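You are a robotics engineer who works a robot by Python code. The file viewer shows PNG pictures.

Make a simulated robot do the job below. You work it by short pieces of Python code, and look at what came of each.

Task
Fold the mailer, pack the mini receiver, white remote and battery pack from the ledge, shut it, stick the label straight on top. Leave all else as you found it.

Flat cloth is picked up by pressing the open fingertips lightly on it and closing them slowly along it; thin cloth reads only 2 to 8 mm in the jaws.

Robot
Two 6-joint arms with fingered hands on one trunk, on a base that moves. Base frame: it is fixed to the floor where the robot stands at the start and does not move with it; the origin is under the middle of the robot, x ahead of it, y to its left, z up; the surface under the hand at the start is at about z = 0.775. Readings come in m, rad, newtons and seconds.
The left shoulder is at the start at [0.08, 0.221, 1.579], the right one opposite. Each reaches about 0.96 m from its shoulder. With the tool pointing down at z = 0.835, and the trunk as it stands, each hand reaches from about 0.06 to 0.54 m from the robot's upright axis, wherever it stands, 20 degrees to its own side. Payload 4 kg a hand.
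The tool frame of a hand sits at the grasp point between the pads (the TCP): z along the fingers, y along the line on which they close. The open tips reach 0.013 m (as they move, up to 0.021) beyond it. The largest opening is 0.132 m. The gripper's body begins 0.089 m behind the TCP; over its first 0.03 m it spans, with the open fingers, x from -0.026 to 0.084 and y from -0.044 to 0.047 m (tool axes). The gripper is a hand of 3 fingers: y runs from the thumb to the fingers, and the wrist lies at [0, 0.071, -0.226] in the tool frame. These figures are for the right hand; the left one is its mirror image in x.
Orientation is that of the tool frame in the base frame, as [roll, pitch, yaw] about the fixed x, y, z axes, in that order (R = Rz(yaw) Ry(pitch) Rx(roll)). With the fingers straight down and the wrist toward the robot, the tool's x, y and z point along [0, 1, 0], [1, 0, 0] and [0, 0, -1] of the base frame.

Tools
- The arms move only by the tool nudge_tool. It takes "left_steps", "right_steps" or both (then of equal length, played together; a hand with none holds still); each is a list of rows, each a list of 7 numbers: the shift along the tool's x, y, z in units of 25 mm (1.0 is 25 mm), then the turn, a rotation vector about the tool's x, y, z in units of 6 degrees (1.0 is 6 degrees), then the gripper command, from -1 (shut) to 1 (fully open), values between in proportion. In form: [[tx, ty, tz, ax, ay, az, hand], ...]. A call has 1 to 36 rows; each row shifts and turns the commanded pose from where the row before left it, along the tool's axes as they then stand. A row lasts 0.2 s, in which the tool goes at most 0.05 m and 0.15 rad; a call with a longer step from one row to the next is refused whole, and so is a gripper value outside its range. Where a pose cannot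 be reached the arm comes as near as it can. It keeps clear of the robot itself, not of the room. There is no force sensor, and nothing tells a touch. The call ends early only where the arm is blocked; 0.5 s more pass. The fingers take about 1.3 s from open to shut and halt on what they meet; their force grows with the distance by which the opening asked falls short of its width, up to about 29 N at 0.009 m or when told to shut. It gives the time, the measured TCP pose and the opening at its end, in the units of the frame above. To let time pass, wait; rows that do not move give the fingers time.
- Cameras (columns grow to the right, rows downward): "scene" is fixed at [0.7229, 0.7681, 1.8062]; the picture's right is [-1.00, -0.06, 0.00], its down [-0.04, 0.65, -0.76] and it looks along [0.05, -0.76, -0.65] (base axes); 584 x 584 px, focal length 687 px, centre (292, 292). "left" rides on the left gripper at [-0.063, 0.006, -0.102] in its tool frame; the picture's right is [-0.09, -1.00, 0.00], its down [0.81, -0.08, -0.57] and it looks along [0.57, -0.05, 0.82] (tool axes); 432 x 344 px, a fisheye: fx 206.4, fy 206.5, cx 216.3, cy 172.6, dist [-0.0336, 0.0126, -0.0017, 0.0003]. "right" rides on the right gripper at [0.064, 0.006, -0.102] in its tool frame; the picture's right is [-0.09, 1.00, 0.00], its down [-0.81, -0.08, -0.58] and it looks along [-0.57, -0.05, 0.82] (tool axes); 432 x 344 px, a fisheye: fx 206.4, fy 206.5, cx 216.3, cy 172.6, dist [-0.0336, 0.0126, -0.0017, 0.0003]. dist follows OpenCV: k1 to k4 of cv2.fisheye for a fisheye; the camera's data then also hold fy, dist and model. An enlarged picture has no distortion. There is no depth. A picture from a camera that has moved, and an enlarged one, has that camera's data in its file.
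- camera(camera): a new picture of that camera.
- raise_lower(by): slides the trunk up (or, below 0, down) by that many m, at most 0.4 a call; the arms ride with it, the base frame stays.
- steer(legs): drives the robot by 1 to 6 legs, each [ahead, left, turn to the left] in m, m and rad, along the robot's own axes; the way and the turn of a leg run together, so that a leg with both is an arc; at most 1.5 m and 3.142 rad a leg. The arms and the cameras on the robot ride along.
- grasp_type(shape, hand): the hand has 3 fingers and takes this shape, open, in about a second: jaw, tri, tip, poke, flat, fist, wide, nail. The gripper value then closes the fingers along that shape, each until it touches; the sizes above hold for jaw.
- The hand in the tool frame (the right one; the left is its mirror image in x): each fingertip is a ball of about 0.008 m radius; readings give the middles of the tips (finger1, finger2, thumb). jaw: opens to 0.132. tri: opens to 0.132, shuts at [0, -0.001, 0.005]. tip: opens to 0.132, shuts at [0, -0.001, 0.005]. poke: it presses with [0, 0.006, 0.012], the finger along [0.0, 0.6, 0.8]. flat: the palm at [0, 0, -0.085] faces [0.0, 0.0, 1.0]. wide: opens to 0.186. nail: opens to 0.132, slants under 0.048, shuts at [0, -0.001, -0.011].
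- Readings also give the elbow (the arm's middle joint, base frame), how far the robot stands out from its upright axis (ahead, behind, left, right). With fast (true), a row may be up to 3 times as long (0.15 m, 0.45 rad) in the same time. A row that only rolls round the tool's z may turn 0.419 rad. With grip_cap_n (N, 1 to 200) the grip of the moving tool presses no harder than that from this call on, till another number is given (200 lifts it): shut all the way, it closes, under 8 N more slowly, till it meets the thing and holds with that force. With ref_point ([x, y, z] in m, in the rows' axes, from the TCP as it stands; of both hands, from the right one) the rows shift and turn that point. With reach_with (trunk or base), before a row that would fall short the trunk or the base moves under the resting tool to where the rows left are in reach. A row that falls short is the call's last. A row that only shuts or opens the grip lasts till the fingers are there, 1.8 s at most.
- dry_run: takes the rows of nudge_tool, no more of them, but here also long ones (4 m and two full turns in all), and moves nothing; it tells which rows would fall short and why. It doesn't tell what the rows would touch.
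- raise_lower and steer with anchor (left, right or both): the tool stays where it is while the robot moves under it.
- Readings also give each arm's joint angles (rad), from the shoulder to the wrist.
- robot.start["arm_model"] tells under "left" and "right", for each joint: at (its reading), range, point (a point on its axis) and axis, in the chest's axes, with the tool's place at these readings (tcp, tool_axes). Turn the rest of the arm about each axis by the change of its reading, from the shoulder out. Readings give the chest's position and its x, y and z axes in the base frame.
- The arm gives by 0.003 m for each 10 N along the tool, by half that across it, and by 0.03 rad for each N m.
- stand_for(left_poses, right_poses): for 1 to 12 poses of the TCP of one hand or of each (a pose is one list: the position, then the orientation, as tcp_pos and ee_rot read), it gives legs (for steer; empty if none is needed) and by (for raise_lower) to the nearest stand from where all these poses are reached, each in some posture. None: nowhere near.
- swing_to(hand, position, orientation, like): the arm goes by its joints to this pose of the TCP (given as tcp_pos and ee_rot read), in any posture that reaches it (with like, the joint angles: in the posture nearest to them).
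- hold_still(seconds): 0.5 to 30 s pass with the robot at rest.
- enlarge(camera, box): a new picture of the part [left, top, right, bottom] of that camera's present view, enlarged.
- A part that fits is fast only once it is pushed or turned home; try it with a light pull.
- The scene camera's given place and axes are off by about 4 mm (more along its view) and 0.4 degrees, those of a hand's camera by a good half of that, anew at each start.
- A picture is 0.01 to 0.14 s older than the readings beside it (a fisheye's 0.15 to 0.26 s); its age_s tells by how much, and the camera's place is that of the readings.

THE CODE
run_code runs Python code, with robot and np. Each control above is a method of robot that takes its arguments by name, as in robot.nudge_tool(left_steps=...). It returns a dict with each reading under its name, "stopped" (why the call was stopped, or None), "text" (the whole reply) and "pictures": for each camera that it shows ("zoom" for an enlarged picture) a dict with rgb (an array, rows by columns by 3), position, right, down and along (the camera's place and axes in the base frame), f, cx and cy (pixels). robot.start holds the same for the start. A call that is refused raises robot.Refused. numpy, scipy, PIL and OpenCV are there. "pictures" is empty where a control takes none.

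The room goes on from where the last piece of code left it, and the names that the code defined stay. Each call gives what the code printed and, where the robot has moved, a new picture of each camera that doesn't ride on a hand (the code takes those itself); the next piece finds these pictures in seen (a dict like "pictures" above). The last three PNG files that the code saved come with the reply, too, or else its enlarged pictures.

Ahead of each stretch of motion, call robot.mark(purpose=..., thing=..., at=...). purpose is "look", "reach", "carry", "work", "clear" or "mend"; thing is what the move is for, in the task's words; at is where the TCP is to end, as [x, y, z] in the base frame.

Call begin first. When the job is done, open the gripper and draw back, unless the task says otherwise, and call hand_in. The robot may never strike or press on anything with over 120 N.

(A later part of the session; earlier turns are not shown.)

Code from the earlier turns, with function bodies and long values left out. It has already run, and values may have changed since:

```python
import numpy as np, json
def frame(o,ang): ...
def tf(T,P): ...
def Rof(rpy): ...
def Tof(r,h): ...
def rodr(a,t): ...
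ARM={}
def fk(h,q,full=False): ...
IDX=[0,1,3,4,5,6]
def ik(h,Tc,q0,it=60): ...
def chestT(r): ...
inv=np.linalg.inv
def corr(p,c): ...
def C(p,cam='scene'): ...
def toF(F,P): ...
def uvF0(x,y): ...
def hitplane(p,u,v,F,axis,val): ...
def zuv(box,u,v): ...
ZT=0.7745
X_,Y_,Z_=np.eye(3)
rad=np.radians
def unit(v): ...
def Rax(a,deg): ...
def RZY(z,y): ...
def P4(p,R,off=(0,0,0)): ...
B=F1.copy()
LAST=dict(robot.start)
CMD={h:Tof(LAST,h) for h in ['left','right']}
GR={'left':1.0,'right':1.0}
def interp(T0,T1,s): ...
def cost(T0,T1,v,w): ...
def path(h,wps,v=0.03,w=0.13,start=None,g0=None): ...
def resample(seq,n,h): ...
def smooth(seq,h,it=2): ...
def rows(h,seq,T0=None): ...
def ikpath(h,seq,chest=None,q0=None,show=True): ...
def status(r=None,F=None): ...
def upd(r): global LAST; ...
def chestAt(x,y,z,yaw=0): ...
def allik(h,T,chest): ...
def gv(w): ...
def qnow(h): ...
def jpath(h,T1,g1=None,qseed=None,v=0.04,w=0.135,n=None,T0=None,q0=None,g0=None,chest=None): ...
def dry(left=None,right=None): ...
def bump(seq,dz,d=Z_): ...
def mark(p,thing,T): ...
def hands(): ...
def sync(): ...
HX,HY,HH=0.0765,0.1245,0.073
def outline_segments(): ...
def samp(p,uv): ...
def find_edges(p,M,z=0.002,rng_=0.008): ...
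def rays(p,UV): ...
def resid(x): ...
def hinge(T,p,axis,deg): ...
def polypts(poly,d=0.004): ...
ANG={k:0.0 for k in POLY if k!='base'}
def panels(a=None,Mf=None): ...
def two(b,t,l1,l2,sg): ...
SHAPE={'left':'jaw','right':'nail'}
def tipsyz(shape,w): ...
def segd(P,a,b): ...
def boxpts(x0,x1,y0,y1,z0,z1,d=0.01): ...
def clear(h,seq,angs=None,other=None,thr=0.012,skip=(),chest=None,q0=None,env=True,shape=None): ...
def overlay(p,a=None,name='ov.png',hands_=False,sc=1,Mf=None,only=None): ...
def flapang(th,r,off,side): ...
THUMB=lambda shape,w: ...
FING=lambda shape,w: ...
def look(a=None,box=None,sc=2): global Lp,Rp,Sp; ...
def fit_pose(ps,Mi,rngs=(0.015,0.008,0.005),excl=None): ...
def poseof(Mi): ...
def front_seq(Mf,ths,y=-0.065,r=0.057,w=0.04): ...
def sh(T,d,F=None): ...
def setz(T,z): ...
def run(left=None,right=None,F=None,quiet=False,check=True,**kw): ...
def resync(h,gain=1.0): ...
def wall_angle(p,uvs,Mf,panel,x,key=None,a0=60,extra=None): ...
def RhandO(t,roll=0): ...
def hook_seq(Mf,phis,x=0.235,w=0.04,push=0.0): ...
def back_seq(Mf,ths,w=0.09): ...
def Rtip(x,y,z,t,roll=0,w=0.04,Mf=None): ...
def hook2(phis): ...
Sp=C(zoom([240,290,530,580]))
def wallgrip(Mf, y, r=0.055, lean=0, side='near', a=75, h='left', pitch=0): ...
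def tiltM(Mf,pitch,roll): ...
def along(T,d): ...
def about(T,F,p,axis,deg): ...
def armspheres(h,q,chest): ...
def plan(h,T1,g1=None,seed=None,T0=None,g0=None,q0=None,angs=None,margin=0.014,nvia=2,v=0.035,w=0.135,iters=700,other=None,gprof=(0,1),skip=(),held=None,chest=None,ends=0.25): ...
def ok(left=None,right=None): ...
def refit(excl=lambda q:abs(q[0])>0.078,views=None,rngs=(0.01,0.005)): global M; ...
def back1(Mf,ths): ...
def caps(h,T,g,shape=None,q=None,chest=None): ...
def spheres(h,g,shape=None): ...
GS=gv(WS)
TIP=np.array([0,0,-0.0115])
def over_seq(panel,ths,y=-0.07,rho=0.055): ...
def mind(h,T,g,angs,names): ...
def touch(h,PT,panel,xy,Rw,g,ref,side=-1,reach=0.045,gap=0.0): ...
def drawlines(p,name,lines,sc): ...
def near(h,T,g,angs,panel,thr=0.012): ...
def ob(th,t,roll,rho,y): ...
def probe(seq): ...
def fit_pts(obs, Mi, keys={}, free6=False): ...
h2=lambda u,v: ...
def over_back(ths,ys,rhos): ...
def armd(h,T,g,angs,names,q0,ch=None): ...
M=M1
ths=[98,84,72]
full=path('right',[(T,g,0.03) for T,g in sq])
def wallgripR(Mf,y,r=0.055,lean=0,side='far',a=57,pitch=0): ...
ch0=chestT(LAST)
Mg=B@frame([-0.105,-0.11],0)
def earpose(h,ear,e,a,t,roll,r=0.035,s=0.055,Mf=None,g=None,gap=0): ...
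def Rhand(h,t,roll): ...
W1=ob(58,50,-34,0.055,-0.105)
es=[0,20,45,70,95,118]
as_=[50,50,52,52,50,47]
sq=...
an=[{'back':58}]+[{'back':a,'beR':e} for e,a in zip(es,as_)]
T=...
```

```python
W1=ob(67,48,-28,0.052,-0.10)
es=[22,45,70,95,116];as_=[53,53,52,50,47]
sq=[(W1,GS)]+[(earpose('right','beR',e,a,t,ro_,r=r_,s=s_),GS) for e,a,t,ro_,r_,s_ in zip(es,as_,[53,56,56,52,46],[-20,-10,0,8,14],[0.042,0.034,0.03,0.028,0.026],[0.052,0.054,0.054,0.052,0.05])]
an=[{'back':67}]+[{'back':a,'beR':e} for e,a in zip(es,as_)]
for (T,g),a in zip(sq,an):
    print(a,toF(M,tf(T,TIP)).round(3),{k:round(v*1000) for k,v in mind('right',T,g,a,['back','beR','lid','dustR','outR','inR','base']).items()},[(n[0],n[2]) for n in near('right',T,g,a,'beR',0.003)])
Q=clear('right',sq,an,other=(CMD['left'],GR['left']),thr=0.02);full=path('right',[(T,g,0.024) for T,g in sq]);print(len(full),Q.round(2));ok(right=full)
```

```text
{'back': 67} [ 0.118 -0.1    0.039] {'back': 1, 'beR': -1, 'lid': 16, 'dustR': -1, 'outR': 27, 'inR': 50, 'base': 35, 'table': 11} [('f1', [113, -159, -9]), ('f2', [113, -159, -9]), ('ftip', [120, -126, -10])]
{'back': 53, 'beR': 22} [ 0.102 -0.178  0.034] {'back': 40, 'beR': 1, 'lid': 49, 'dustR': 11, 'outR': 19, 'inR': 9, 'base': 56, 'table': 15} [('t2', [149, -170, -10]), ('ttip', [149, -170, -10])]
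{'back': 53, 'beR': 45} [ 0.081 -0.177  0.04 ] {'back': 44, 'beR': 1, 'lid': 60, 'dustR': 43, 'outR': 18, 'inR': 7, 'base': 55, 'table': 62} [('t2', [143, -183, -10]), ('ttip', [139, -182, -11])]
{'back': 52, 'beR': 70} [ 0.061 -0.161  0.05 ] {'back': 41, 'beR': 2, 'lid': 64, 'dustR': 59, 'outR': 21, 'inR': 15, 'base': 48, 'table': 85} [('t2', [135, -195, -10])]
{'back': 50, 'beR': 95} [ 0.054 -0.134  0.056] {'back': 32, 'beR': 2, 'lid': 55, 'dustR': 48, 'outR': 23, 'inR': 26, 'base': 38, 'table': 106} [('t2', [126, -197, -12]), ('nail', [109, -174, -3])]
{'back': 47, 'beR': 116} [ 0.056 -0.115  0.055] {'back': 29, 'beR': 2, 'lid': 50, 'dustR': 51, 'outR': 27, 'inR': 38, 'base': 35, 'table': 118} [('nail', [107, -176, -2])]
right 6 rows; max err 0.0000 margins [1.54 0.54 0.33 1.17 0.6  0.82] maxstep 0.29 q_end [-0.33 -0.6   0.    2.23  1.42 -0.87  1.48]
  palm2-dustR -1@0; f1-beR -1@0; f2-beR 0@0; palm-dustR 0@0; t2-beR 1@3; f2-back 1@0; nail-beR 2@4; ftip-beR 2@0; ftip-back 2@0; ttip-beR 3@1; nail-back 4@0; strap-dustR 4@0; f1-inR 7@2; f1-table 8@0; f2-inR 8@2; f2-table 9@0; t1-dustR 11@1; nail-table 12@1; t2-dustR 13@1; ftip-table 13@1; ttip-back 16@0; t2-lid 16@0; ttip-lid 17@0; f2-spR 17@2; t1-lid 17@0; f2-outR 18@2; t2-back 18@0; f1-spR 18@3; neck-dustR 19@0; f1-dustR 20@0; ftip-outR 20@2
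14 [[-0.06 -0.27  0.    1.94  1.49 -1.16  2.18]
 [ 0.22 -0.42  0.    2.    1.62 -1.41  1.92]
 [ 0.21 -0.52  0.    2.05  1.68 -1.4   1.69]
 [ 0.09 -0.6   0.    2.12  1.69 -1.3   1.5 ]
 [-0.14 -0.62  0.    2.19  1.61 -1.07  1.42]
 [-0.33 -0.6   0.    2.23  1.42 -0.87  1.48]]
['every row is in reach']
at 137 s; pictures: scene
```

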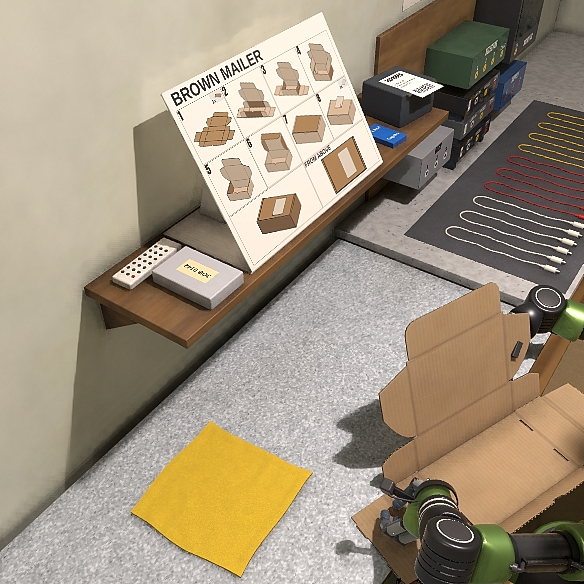

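```python
mark('work','mailer right back ear',sq[-1][0])
run(right=full,F=M)
look(an[-1],box=[290,300,584,584])
```

```text
left tcp [0.0298 0.2174 0.0245] meas-cmd(mm) [-0.5 -1.5  8.6] ang 0.59 w 0.0104 tips [[0.0356, 0.2353, 0.0225], [0.0191, 0.2219, 0.0116], [0.0378, 0.2054, 0.0254]]
right tcp [ 0.057  -0.1074  0.0471] meas-cmd(mm) [-0.9 -1.   0.2] ang 0.16 w 0.0047 tips [[0.0683, -0.1225, 0.0502], [0.0455, -0.1213, 0.0453], [0.0539, -0.1082, 0.0625]]
stopped None clock 140.4
chest tilt [0.0011 0.0013]
at 140 s; pictures: scene, s.png, l.png, r.png
```

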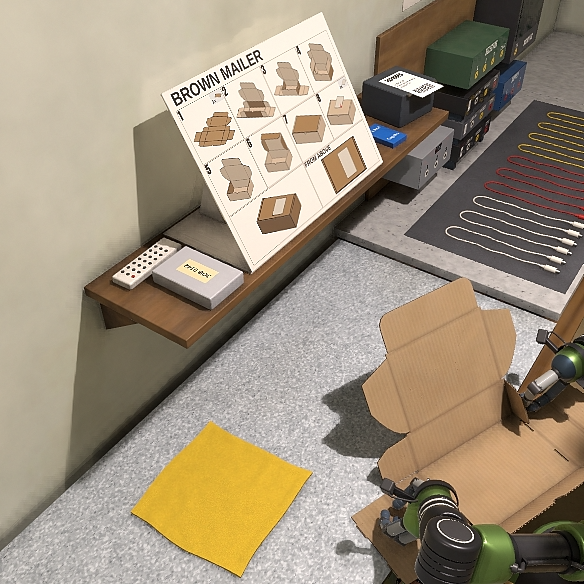

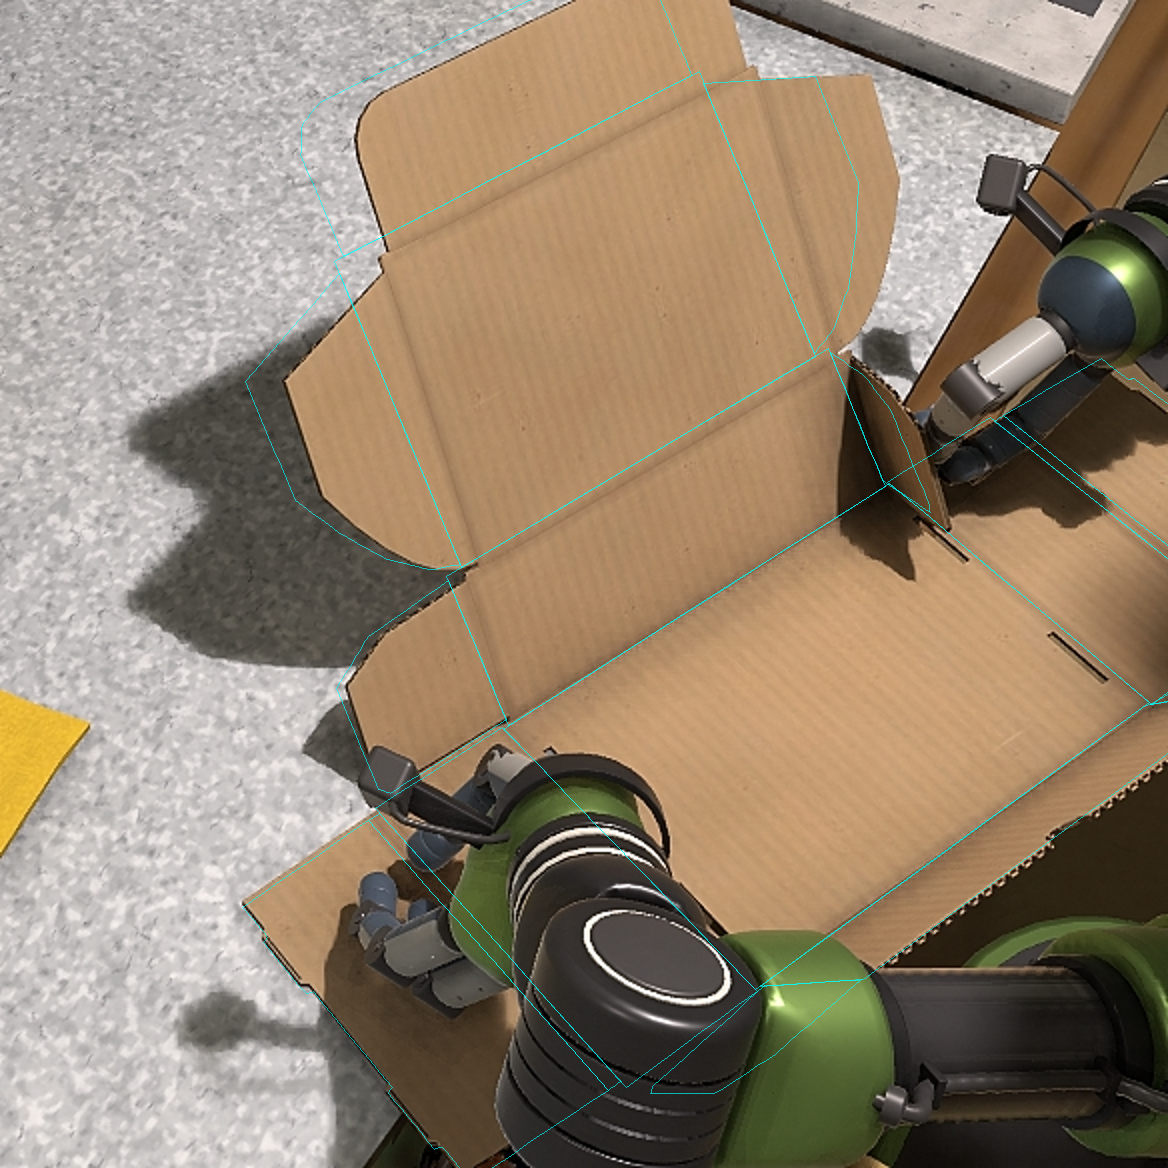

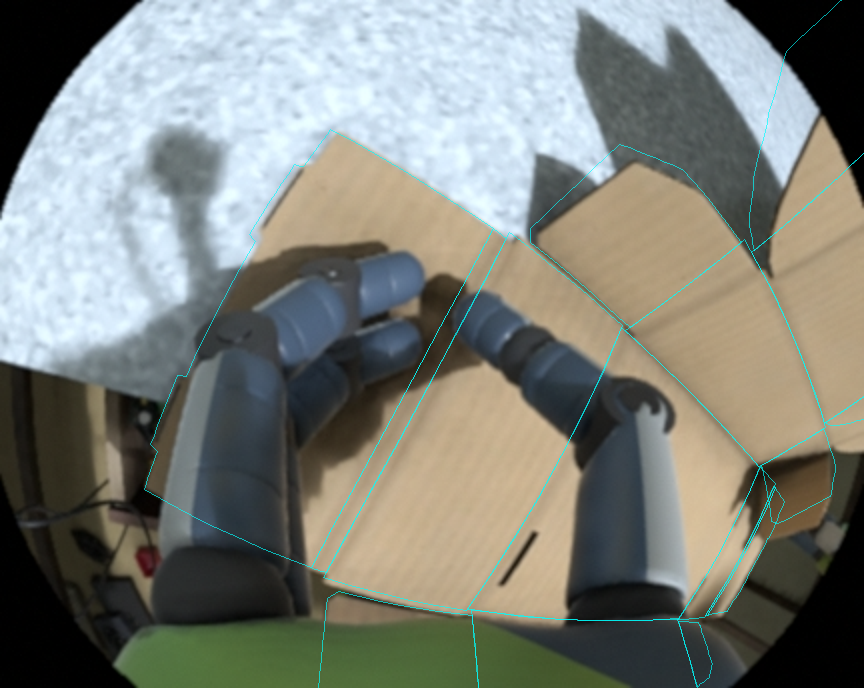

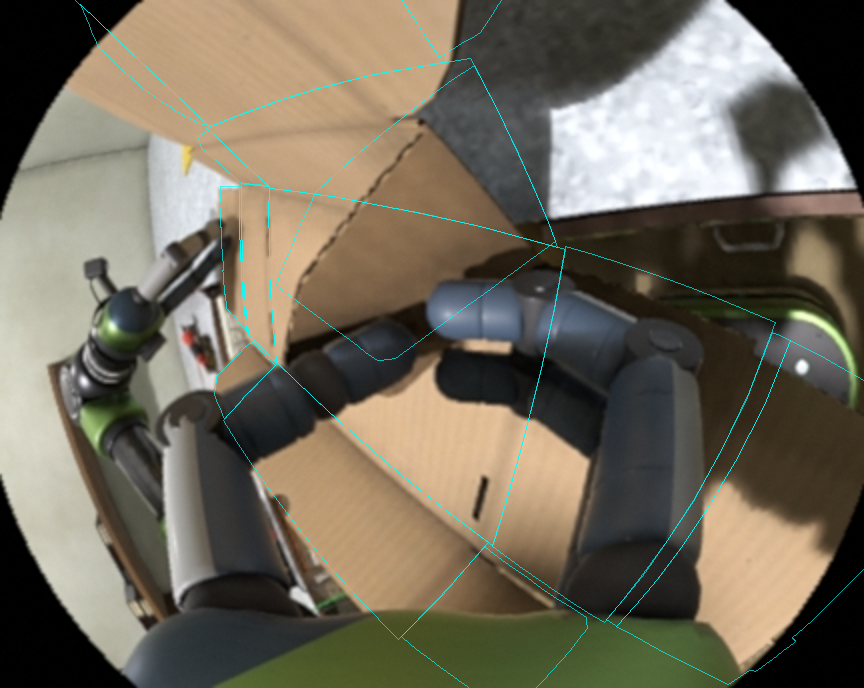

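```python
obs=[(Sp,'base',(0.055,-0.117),h2(916,520)),(Sp,'base',(0.025,-0.117),h2(967,560)),(Sp,'base',(-0.025,-0.117),h2(1051,633)),(Sp,'base',(-0.055,-0.117),h2(1106,679)),
 (Sp,'base',(0.0765,0.1215),h2(508,722)),(Lp,'base',(-0.025,0.117),h2(537,532)),(Lp,'base',(-0.055,0.117),h2(504,584)),(Rp,'base',(-0.025,-0.117),h2(486,477)),(Rp,'base',(-0.055,-0.117),h2(477,519)),
 (Sp,'dustL',(0.27,0.1765),h2(286,381)),(Sp,'dustL',(0.213,0.1765),h2(323,497)),(Sp,'dustR',(0.27,-0.1765),h2(868,76)),(Sp,'lid',(0.2985,-0.1125),h2(757,66)),(Sp,'lid',(0.2985,0.1125),h2(381,256)),
 (Sp,'back',(0.1495,-0.1215),h2(851,352)),(Rp,'back',(0.1485,-0.1215),h2(423,121)),(Sp,'beR',(0.081,-0.192),h2(948,529)),(Rp,'beR',(0.1445,-0.169),h2(301,282))]
M6,a6=fit_pts(obs,M,{'back':56,'beR':112,'lid':0},True)
print(toF(M,tf(M6,[[0.0765,-0.1245,0],[-0.0765,-0.1245,0],[0.0765,0.1245,0],[-0.0765,0.1245,0]])))
ANG.update(a6)
overlay(Sp,None,'s.png',sc=2,Mf=M6);overlay(Rp,None,'r.png',sc=2,Mf=M6)
```

```text
res [[0.6, -0.2], [-0.4, 0.5], [-0.0, 0.1], [-1.0, -0.4], [-0.3, -0.8], [0.1, 0.2], [-0.4, 0.4], [0.5, -0.2], [-0.6, -0.2], [-0.9, -1.3], [1.3, 1.7], [0.7, -0.8], [-0.5, 0.8], [0.1, 0.6], [3.9, 0.2], [0.4, -0.5], [2.8, 3.8], [-0.8, -0.6]] (array([-0.2234,  0.0042,  0.0036]), np.float64(-22.06)) [0.0041 0.0045 0.0112] {'back': np.float64(59.7), 'beR': np.float64(111.1), 'lid': np.float64(-5.0)}
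[[ 0.0732 -0.1229  0.0026]
 [-0.0798 -0.1209  0.0044]
 [ 0.0766  0.126   0.0038]
 [-0.0764  0.1281  0.0055]]
at 140 s; pictures: s.png, r.png
```

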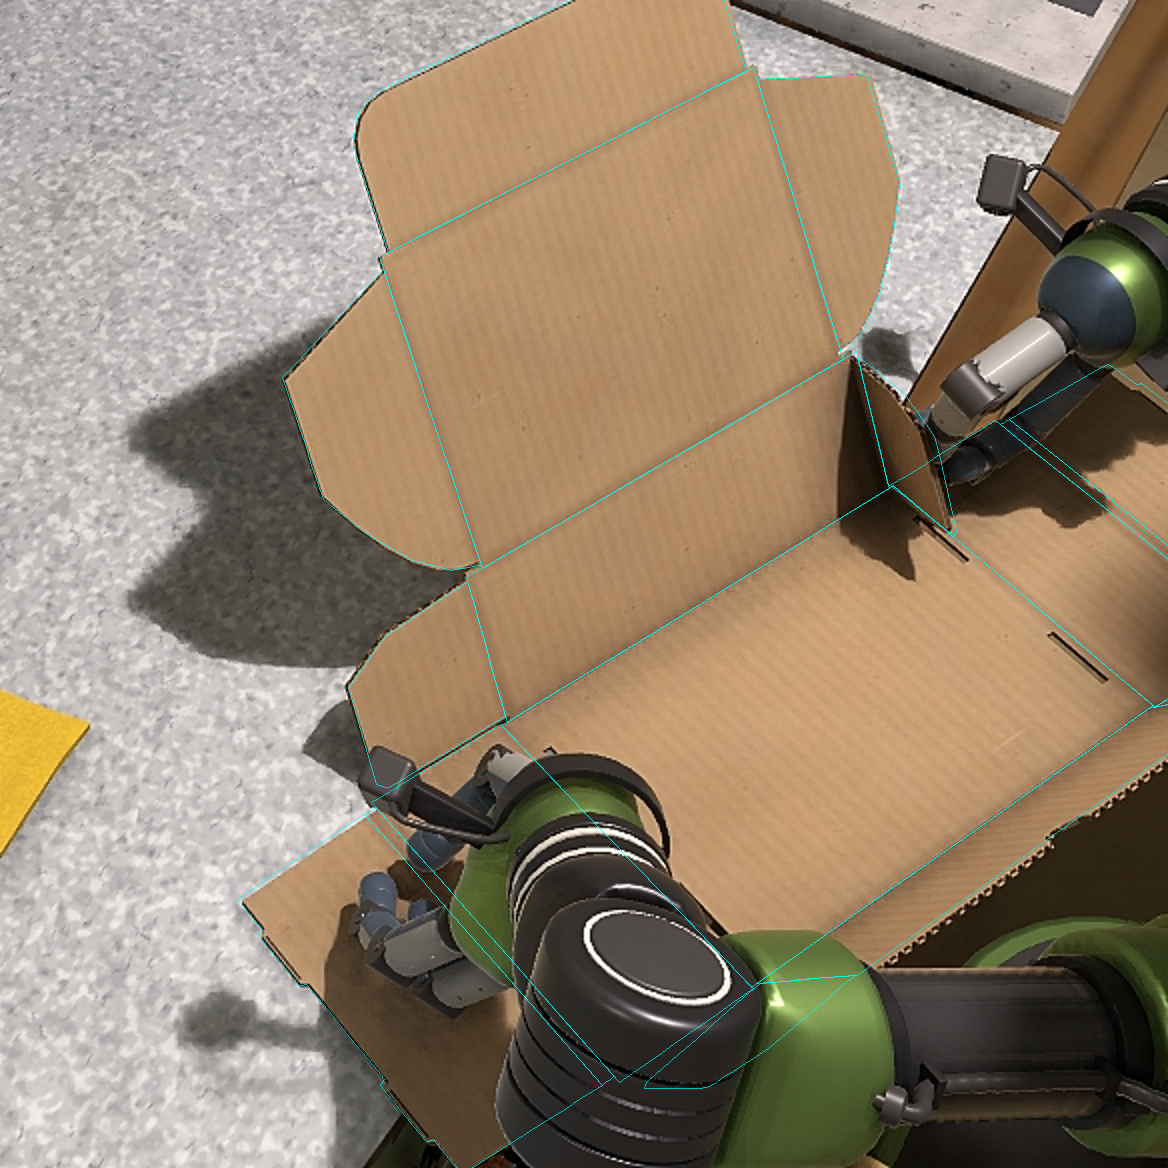

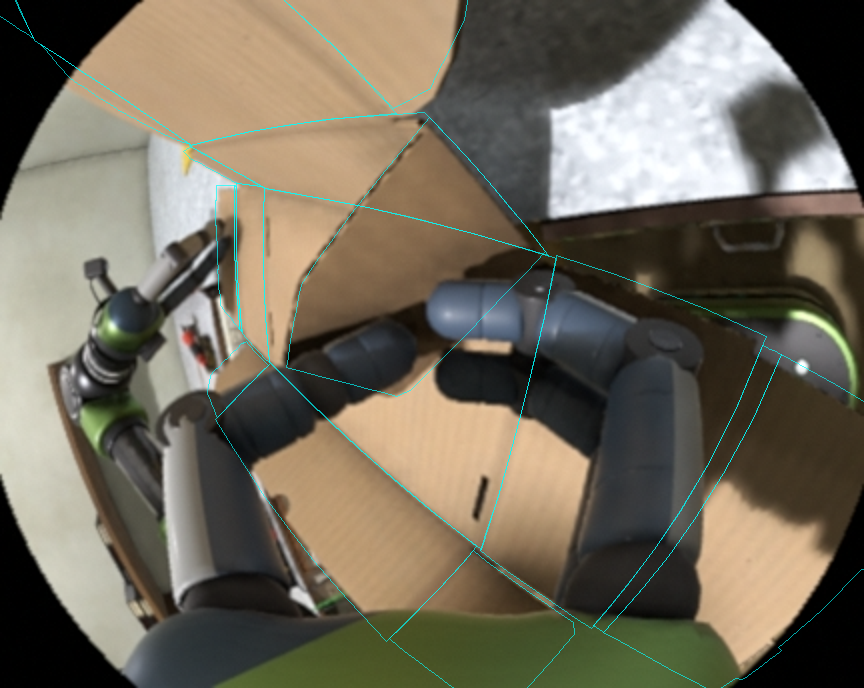

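```python
M=frame(M6[:2,3],np.arctan2(M6[1,0],M6[0,0]));M[2,3]=ZT-0.0005;print(poseof(M))
M=sh(M,[0,-0.002,0],M);ANG.update(back=59,lid=-4,beR=55)
def eargrip(h,ear,a,t=12,roll=10,r=0.045,s=0.048,e=90,Mf=None):
    Mf=M if Mf is None else Mf;wall='back' if ear[0]=='b' else 'front';sx=1 if wall=='back' else -1;sy=1 if ear[2]=='L' else -1
    P=tf(panels({wall:a,ear:e},Mf)[ear],[sx*(HX+r),sy*(0.1215+s),0]);return P4(P,Mf[:3,:3]@Rhand(h,t,roll),[0,0,0.004])
Tg=eargrip('right','beR',59,t=8,roll=10,r=0.042,s=0.046)
Tu=sh(M@P4(toF(M,Tg[:3,3]),Rhand('right',16,10)),[-0.005,-0.014,0.05],M)
print(toF(M,Tg[:3,3]),toF(M,Tu[:3,3]))
Tv=sh(interp(CMD['right'],Tu,0.4),[0,-0.02,0],M)
s1=path('right',[(Tv,GS),(Tu,GS)])
clear('right',s1,{'beR':60},other=(CMD['left'],GR['left']),thr=0.015)
clear('right',[(Tu,1.0)],shape='jaw',thr=0.02)
s2=path('right',[(sh(Tg,[0,-0.012,0],M),gv(0.075),0.02),(Tg,gv(0.03),0.006)],start=Tu,g0=1.0)
clear('right',s2,shape='jaw',thr=0.015)
piv=toF(M,tf(CMD['left'],LAST['left_fingertips'][1]));print(piv)
drag=[(about(Tg,M,piv,Z_,d),-1) for d in np.linspace(0,20,7)[1:]]
ikpath('right',s1+s2+drag);ok(right=s1+s2+drag)
Mn=about(M,M,piv,Z_,20);print(poseof(Mn),toF(B,tf(Mn,[[-0.072,-0.275,0],[-0.072,0.275,0]])))
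```

```text
(array([-0.2234,  0.0042, -0.0005]), np.float64(-22.06))
[ 0.058  -0.1221  0.0636] [ 0.053  -0.1361  0.1136]
right 5 rows; max err 0.0154 margins [1.27 0.53 0.   1.65 0.7  0.46] maxstep 0.26 q_end [-0.6  -0.39  0.    2.57  0.4  -1.31  2.55]
  ftip-beR -6@0; f2-beR -6@0; nail-beR -0@1; ttip-beR 13@1
right 1 rows; max err 0.0154 margins [1.27 0.77 0.   2.46 0.7  0.46] maxstep 0.00 q_end [-0.6  -0.39  0.    2.57  0.4  -1.31  2.55]
  
right 5 rows; max err 0.0000 margins [1.17 0.77 0.01 2.5  0.7  0.39] maxstep 0.05 q_end [-0.7  -0.32  0.    2.44  0.26 -1.31  2.61]
  ftip-beR -7@4; f2-beR -6@4; nail-beR 1@4; f1-beR 14@4
[0.0182 0.223  0.0031]
right 16 rows; max err 0.0154 margins [1.17 0.53 0.   1.65 0.4  0.39] maxstep 0.26 q_end [-0.34  0.    0.    2.14  0.71 -1.61  2.1 ]
['right hand would fall short: row 4, 5 (row 4: joint 3 at its end (1 is at the shoulder); short by 0.006 m and 0.035 rad; another posture of the arm reaches the last pose; with reach_with the robot looks for a place from which the rows are in reach)']
(array([-0.1498, -0.02  , -0.0005]), np.float64(-2.06)) [[-0.2316 -0.2923 -0.0005]
 [-0.2118  0.2574 -0.0005]]
at 140 s; pictures: scene
```

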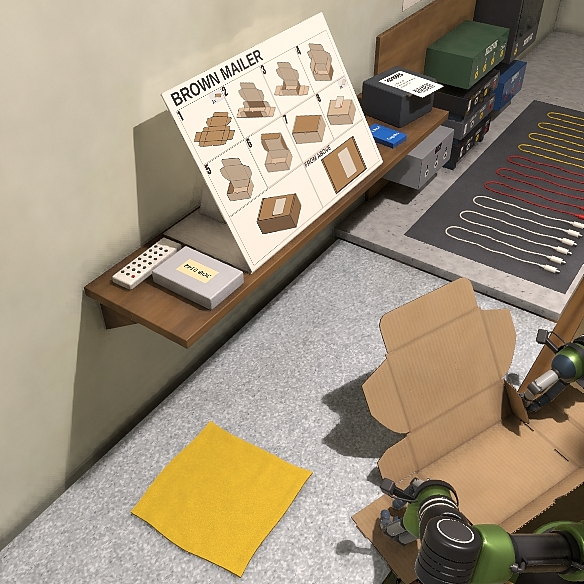

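```python
Tg=eargrip('right','beR',59,t=8,roll=0,r=0.042,s=0.046)
Tu=sh(M@P4(toF(M,Tg[:3,3]),Rhand('right',16,-2)),[-0.002,-0.014,0.046],M)
Tv=sh(interp(CMD['right'],Tu,0.4),[0,-0.022,0],M)
s1=path('right',[(Tv,GS),(Tu,GS)])
clear('right',s1,{'beR':60},other=(CMD['left'],GR['left']),thr=0.015)
clear('right',[(Tu,1.0)],shape='jaw',thr=0.025)
s2=path('right',[(sh(Tg,[0,-0.012,0],M),gv(0.075),0.02),(Tg,gv(0.03),0.006)],start=Tu,g0=1.0)
clear('right',s2,shape='jaw',thr=0.02)
drag=[(about(Tg,M,piv,Z_,d),-1) for d in np.linspace(0,20,7)[1:]]
Q,E=ikpath('right',s1+s2+drag)
if ok(right=s1+s2+drag):
    mark('reach','mailer right back ear',Tg)
    run(right=s1,F=M)
    upd(robot.grasp_type(shape='jaw',hand='right'));SHAPE['right']='jaw';GR['right']=1.0;status(F=M)
    look(box=[290,300,584,584])
```

```text
right 5 rows; max err 0.0000 margins [1.44 0.55 0.03 1.64 0.55 0.41] maxstep 0.25 q_end [-0.43 -0.3   0.    2.53  0.63 -1.46  2.59]
  ftip-beR -7@1; f2-beR -5@0; nail-beR 1@2; ttip-beR 10@1
right 1 rows; max err 0.0000 margins [1.44 0.85 0.03 2.23 0.55 0.41] maxstep 0.00 q_end [-0.43 -0.3   0.    2.53  0.63 -1.46  2.59]
  
right 5 rows; max err 0.0000 margins [1.3  0.86 0.07 2.29 0.56 0.38] maxstep 0.05 q_end [-0.56 -0.26  0.    2.4   0.46 -1.43  2.62]
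  ftip-beR -7@4; f2-beR -6@4; nail-beR 1@4; f1-beR 14@4
right 16 rows; max err 0.0000 margins [1.3  0.55 0.03 1.64 0.28 0.38] maxstep 0.25 q_end [-0.31  0.09  0.    2.04  0.79 -1.73  2.21]
['every row is in reach']
left tcp [0.0285 0.2175 0.0243] meas-cmd(mm) [-0.4 -1.3  8.4] ang 0.61 w 0.0103 tips [[0.0342, 0.2354, 0.0223], [0.0178, 0.2218, 0.0115], [0.0367, 0.2055, 0.0252]]
right tcp [ 0.0546 -0.1359  0.1109] meas-cmd(mm) [-2.1  0.2  1.2] ang 0.29 w 0.0031 tips [[0.0665, -0.1489, 0.1184], [0.0432, -0.1474, 0.1191], [0.055, -0.1284, 0.124]]
stopped None clock 142.1
chest tilt [0.0008 0.001 ]
left tcp [0.0285 0.2175 0.0243] meas-cmd(mm) [-0.5 -1.2  8.4] ang 0.61 w 0.0103 tips [[0.0341, 0.2355, 0.0223], [0.0178, 0.2219, 0.0115], [0.0366, 0.2056, 0.0252]]
right tcp [ 0.0546 -0.1359  0.1108] meas-cmd(mm) [-2.1  0.2  1.1] ang 0.29 w 0.13 tips [[0.0661, -0.2003, 0.0844], [0.0414, -0.2006, 0.0861], [0.0549, -0.0643, 0.1264]]
stopped None clock 143.0
at 143 s; pictures: scene, s.png, l.png, r.png
```

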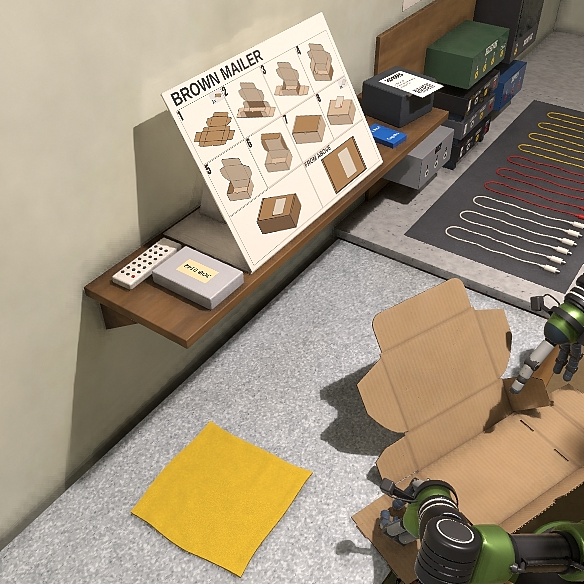

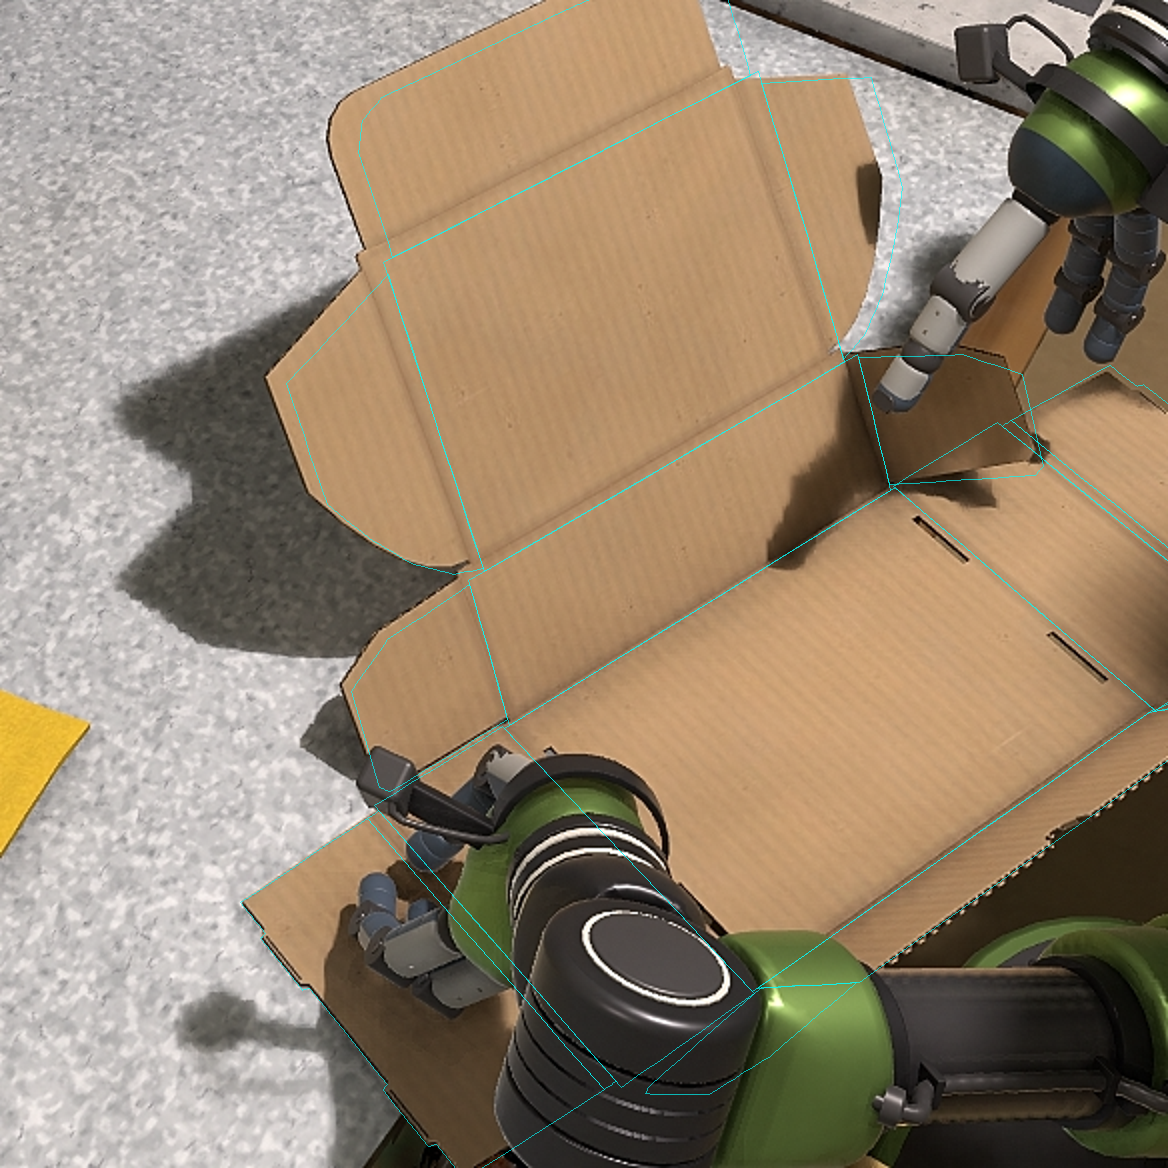

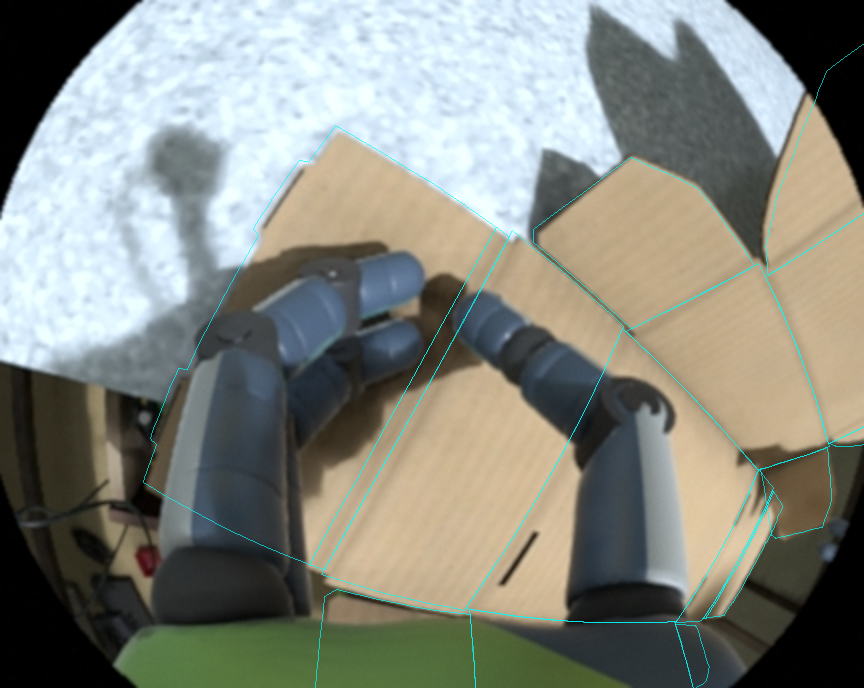

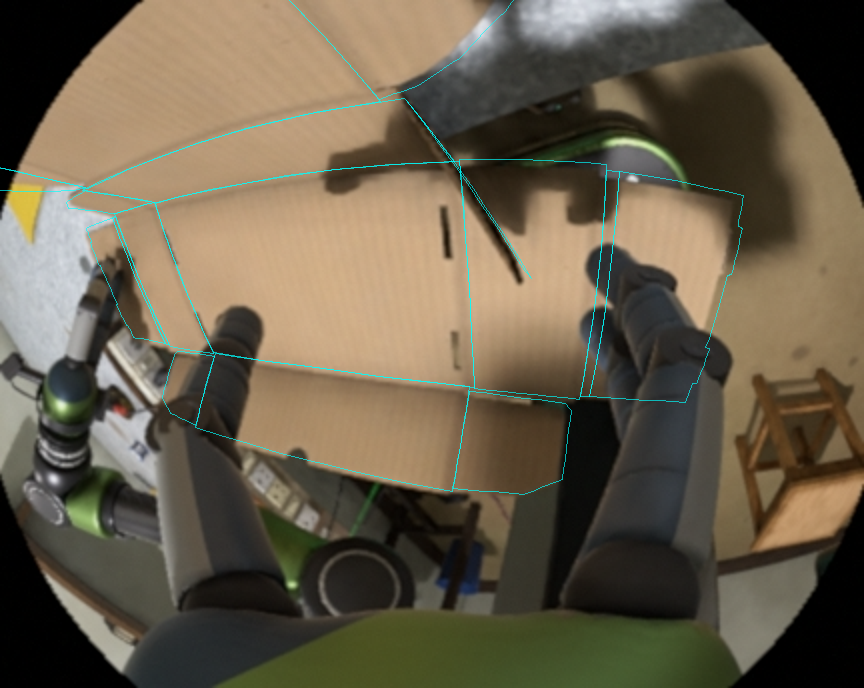

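```python
ANG.update(back=55)
Tg=eargrip('right','beR',56,t=8,roll=0,r=0.042,s=0.046)
s2=path('right',[(sh(Tg,[0,-0.012,0],M),gv(0.075),0.02),(Tg,gv(0.025),0.006)])
mark('reach','mailer right back ear',Tg)
run(right=s2+[(Tg,-1)],F=M,grip_cap_n=20)
drag=[(about(Tg,M,piv,Z_,d),-1) for d in np.r_[1,np.linspace(0,20,7)[1:]]]
Lp2=sh(CMD['left'],[0,0,0.004])
print('width',LAST['right_gripper_width'])
if 0.0<LAST['right_gripper_width']<0.01:
    mark('mend','mailer',drag[-1][0])
    run(left=[(Lp2,GR['left'])],right=[(Tg,-1)]+drag,F=M)
    M=about(M,M,piv,Z_,20)
look({'beR':90},box=[290,300,584,584])
```

```text
left tcp [0.0285 0.2175 0.0243] meas-cmd(mm) [-0.5 -1.2  8.4] ang 0.61 w 0.0103 tips [[0.0341, 0.2355, 0.0223], [0.0178, 0.2219, 0.0115], [0.0366, 0.2056, 0.0252]]
right tcp [ 0.0598 -0.1232  0.0649] meas-cmd(mm) [-2.  -1.2  0.4] ang 0.22 w 0.0012 tips [[0.0717, -0.1309, 0.0589], [0.0482, -0.1324, 0.0584], [0.0595, -0.1167, 0.0634]]
stopped None clock 146.5
chest tilt [0.0008 0.001 ]
width 0.0012
left tcp [0.029  0.2184 0.0277] meas-cmd(mm) [ 0.  -0.4  7.8] ang 0.80 w 0.0096 tips [[0.0346, 0.2364, 0.0257], [0.0168, 0.2257, 0.0116], [0.0371, 0.2065, 0.0286]]
right tcp [ 0.1733 -0.0869  0.0658] meas-cmd(mm) [-4.  -0.5  1.3] ang 0.33 w 0.0014 tips [[0.1865, -0.0886, 0.0596], [0.1655, -0.1001, 0.0604], [0.1707, -0.0809, 0.0643]]
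stopped None clock 148.7
chest tilt [0.0001 0.0005]
at 149 s; pictures: scene, s.png, l.png, r.png
```

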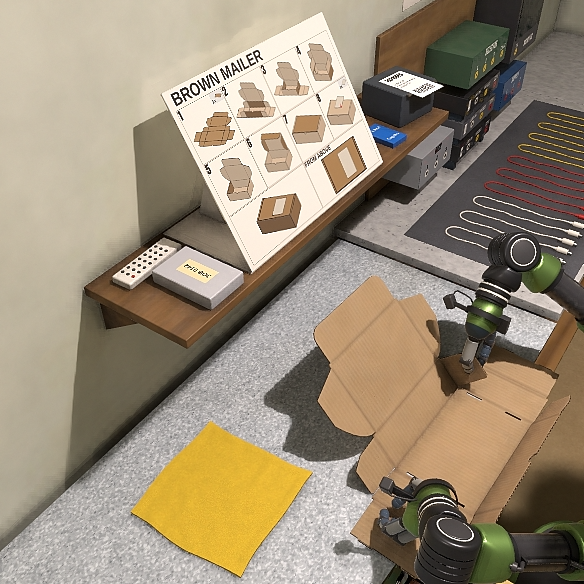

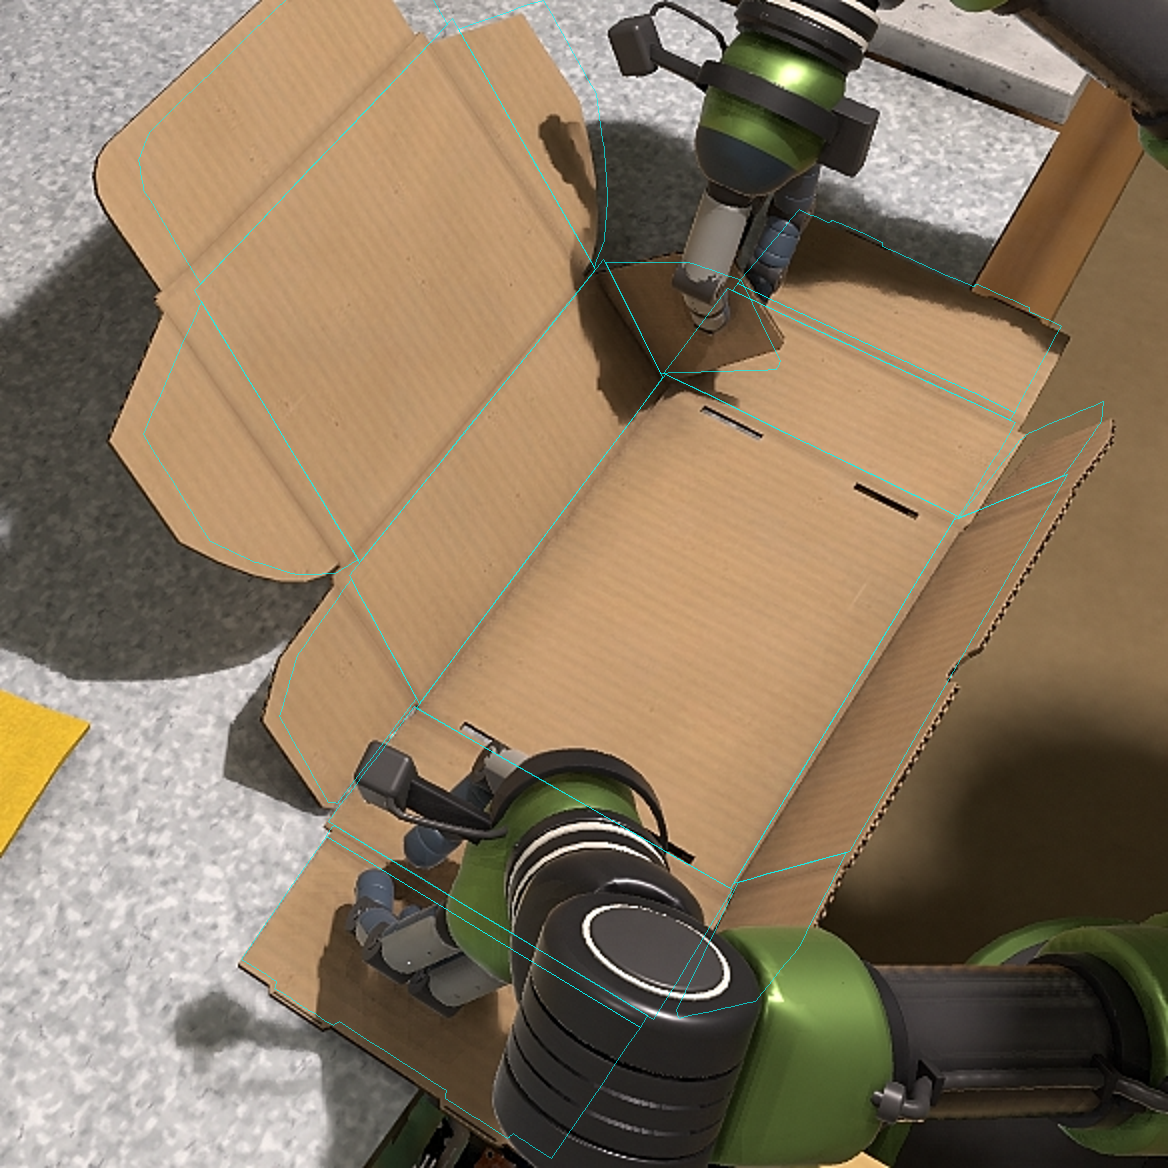

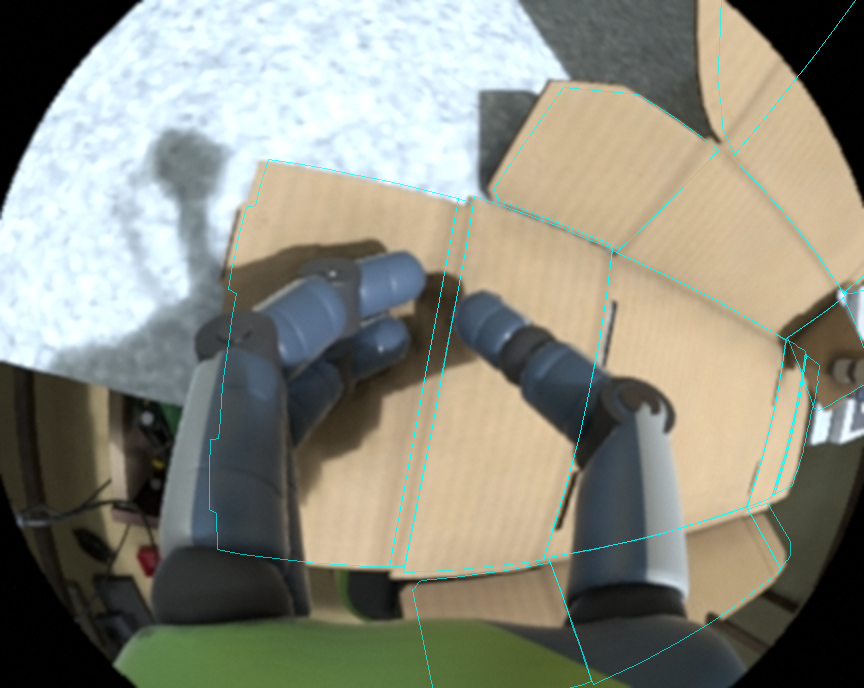

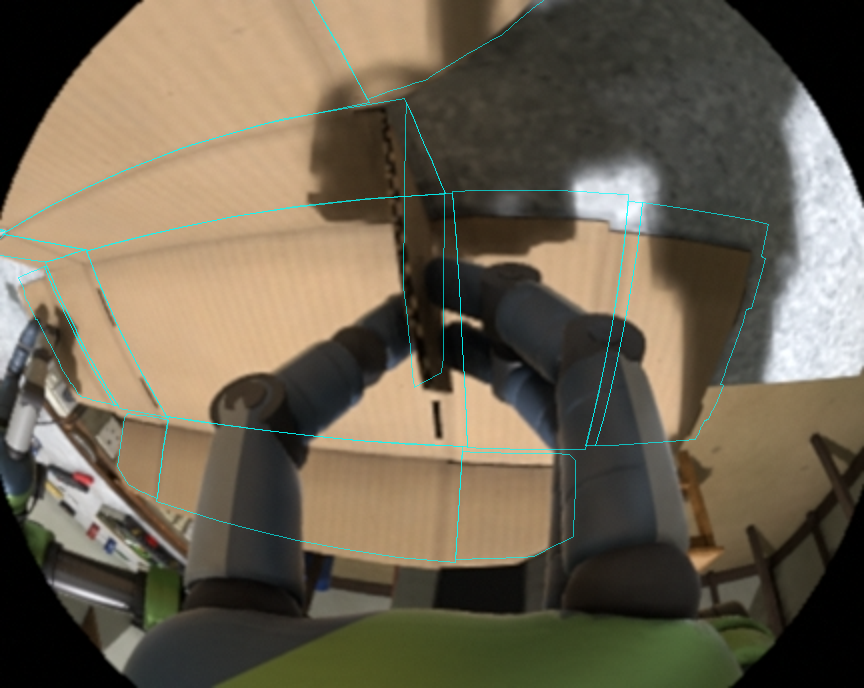

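```python
obs=[(Sp,'base',(0.055,-0.117),h2(703,408)),(Sp,'base',(0.025,-0.117),h2(761,436)),(Sp,'base',(-0.025,-0.117),h2(856,486)),(Sp,'base',(-0.055,-0.117),h2(916,515)),
 (Sp,'base',(0.055,0.117),h2(463,725)),(Sp,'base',(-0.055,0.117),h2(692,860)),(Sp,'inL',(0.072,0.275),h2(239,965)),(Lp,'inL',(0.072,0.275),h2(263,160)),(Sp,'inR',(-0.072,-0.275),h2(1069,338)),(Rp,'inR',(0.072,-0.275),h2(751,250)),(Rp,'inR',(-0.072,-0.275),h2(679,439)),
 (Sp,'dustL',(0.27,0.1765),h2(110,439)),(Sp,'dustL',(0.213,0.1765),h2(179,541)),(Sp,'dustR',(0.27,-0.1765),h2(523,15)),(Sp,'lid',(0.2985,0.1125),h2(157,298)),(Rp,'back',(0.1485,-0.1215),h2(384,108)),(Sp,'feR',(-0.132,-0.1935),h2(1113,421))]
M,a=fit_pts(obs,M,{'back':50,'lid':-4,'front':56});ANG.update(a)
TIPS={'nail':TIP,'jaw':np.array([0,0,0.005])}
def earpose(h,ear,e,a,t,roll,r=0.035,s=0.055,Mf=None,g=None,gap=0):
    Mf=M if Mf is None else Mf;wall='back' if ear[0]=='b' else 'front';sx=1 if wall=='back' else -1;sy=1 if ear[2]=='L' else -1
    PT=panels({wall:a,ear:e},Mf)[ear]
    return touch(h,PT,ear,(sx*(HX+r),sy*(0.1215+s)),Mf[:3,:3]@Rhand(h,t,roll),GS if g is None else g,TIPS[SHAPE[h]],gap=gap)
def floorpose(h,x,y,yaw=0,roll=0,z=0.0): return M@P4([x,y,0.0015+0.008+z],Rax(Z_,yaw)@Rhand(h,0,roll),[0,0,0.0045])
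def frontpose(h,th,t,roll,rho,y): return touch(h,panels({'front':th})['front'],'front',(-HX-rho,y),M[:3,:3]@Rhand(h,t,roll),GS,TIPS[SHAPE[h]])
def flappose(h,phi,t,yaw=0,roll=0,x=-0.05,rr=0.135):
    sy=1 if h=='left' else -1
    return M@P4([x,sy*(HY+rr*np.cos(rad(phi))),rr*np.sin(rad(phi))],Rax(Z_,sy*yaw)@Rhand(h,t,roll),[0,0,0.005])
def marg(h,T,ch,q0):
    q,e=ik(h,inv(ch)@T,q0,200);rng=ARM[h]['rng'];m=np.minimum(q-rng[:,0],rng[:,1]-q);m[2]=9
    return ('X%d'%(e*1000) if e>2e-3 else '%.2f(J%d)'%(m.min(),m.argmin()+1))
qR=LAST['right_joint angles'];qL=LAST['left_joint angles']
tests={'right':dict(f55=frontpose('right',55,50,40,0.06,-0.07),f55b=frontpose('right',55,35,35,0.062,-0.07),f100=frontpose('right',100,40,22,0.06,-0.07),f150=frontpose('right',150,28,10,0.06,-0.07),e0=earpose('right','feR',0,75,45,15),e130=earpose('right','feR',130,75,40,-10,r=0.028),
  fl0=flappose('right',0,60,10),fl45=flappose('right',45,45),fl93=flappose('right',93,25),floor=floorpose('right',0.035,-0.01),roll=M@P4([-0.01,-0.12,0.04],Rhand('right',0,15))),
 'left':dict(floor=floorpose('left',0.035,0.015),floor10=floorpose('left',0.035,0.015,roll=10),be0=earpose('left','beL',0,52,53,-20),be110=earpose('left','beL',110,50,46,14),fe0=earpose('left','feL',0,75,45,15),fe130=earpose('left','feL',130,75,40,-10,r=0.028),fl0=flappose('left',0,60,10),fl93=flappose('left',93,25),eg=eargrip('left','beL',50,t=8,roll=10),eg90=eargrip('left','beL',90,t=8,roll=25),roll=M@P4([-0.01,0.12,0.04],Rhand('left',0,15)))}
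for dz in (0,0.06,0.12,0.18):
    ch=chestT(LAST).copy();ch[2,3]+=dz
    for h,q0 in (('right',qR),('left',qL)): print(dz,h,{k:marg(h,T,ch,q0) for k,T in tests[h].items()})
print(qL,qR,(M[:3,:3].T@CMD['left'][:3,:3]).round(2),Rhand('left',20,0).round(2))
```

```text
res [[0.8, 1.0], [-0.4, 1.1], [-0.3, 0.1], [-0.9, 0.4], [1.0, 0.7], [-1.4, -0.6], [-2.2, -1.5], [-2.0, -3.5], [1.9, -0.0], [5.3, -5.0], [2.8, 5.2], [0.1, 1.2], [4.1, 2.7], [-0.8, -0.0], [0.6, 1.7], [6.5, -0.3], [0.7, -0.4]] (array([-0.1529, -0.015 , -0.0005]), np.float64(-3.02)) [ 0. -0. -0.] {'back': np.float64(50.2), 'lid': np.float64(-7.2), 'front': np.float64(53.1)}
0 right {'f55': '0.41(J4)', 'f55b': '0.25(J4)', 'f100': '0.24(J4)', 'f150': '0.31(J4)', 'e0': '0.26(J6)', 'e130': '0.51(J4)', 'fl0': '0.02(J6)', 'fl45': '0.13(J6)', 'fl93': '0.11(J4)', 'floor': '0.50(J6)', 'roll': '0.28(J4)'}
0 left {'floor': '0.08(J6)', 'floor10': '0.21(J6)', 'be0': 'X47', 'be110': 'X56', 'fe0': 'X209', 'fe130': 'X76', 'fl0': 'X156', 'fl93': 'X103', 'eg': 'X29', 'eg90': '0.04(J6)', 'roll': 'X4'}
0.06 right {'f55': '0.49(J2)', 'f55b': '0.44(J4)', 'f100': '0.42(J4)', 'f150': '0.47(J4)', 'e0': '0.28(J6)', 'e130': '0.59(J6)', 'fl0': '0.00(J6)', 'fl45': '0.13(J6)', 'fl93': '0.23(J4)', 'floor': '0.65(J6)', 'roll': '0.42(J4)'}
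0.06 left {'floor': '0.21(J6)', 'floor10': '0.35(J6)', 'be0': 'X35', 'be110': 'X58', 'fe0': 'X215', 'fe130': 'X71', 'fl0': 'X149', 'fl93': 'X101', 'eg': '0.00(J6)', 'eg90': '0.14(J6)', 'roll': '0.12(J6)'}
0.12 right {'f55': '0.56(J2)', 'f55b': '0.51(J2)', 'f100': '0.61(J4)', 'f150': '0.64(J4)', 'e0': '0.30(J6)', 'e130': '0.62(J6)', 'fl0': '0.00(J6)', 'fl45': '0.14(J6)', 'fl93': '0.37(J4)', 'floor': '0.79(J6)', 'roll': '0.57(J4)'}
0.12 left {'floor': '0.34(J6)', 'floor10': '0.49(J6)', 'be0': 'X147', 'be110': 'X52', 'fe0': 'X194', 'fe130': 'X58', 'fl0': 'X131', 'fl93': 'X88', 'eg': '0.11(J6)', 'eg90': '0.25(J6)', 'roll': '0.25(J6)'}
0.18 right {'f55': '0.66(J2)', 'f55b': '0.58(J2)', 'f100': '0.67(J2)', 'f150': '0.84(J4)', 'e0': '0.32(J6)', 'e130': '0.64(J6)', 'fl0': '0.01(J6)', 'fl45': '0.16(J6)', 'fl93': '0.53(J4)', 'floor': '0.91(J7)', 'roll': '0.75(J4)'}
0.18 left {'floor': '0.48(J6)', 'floor10': '0.62(J6)', 'be0': 'X253', 'be110': 'X37', 'fe0': 'X149', 'fe130': 'X37', 'fl0': 'X201', 'fl93': 'X66', 'eg': '0.23(J6)', 'eg90': '0.35(J6)', 'roll': '0.38(J6)'}
[0.808, -0.159, 0.0, 2.056, 1.203, -1.958, 1.189] [-0.305, 0.087, 0.0, 2.058, 0.794, -1.731, 2.211] [[-0.84 -0.12  0.53]
 [-0.27  0.94 -0.2 ]
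 [-0.48 -0.31 -0.82]] [[-1.    0.    0.  ]
 [ 0.    0.94 -0.34]
 [ 0.   -0.34 -0.94]]
at 149 s; pictures: none, as the robot has not moved
```

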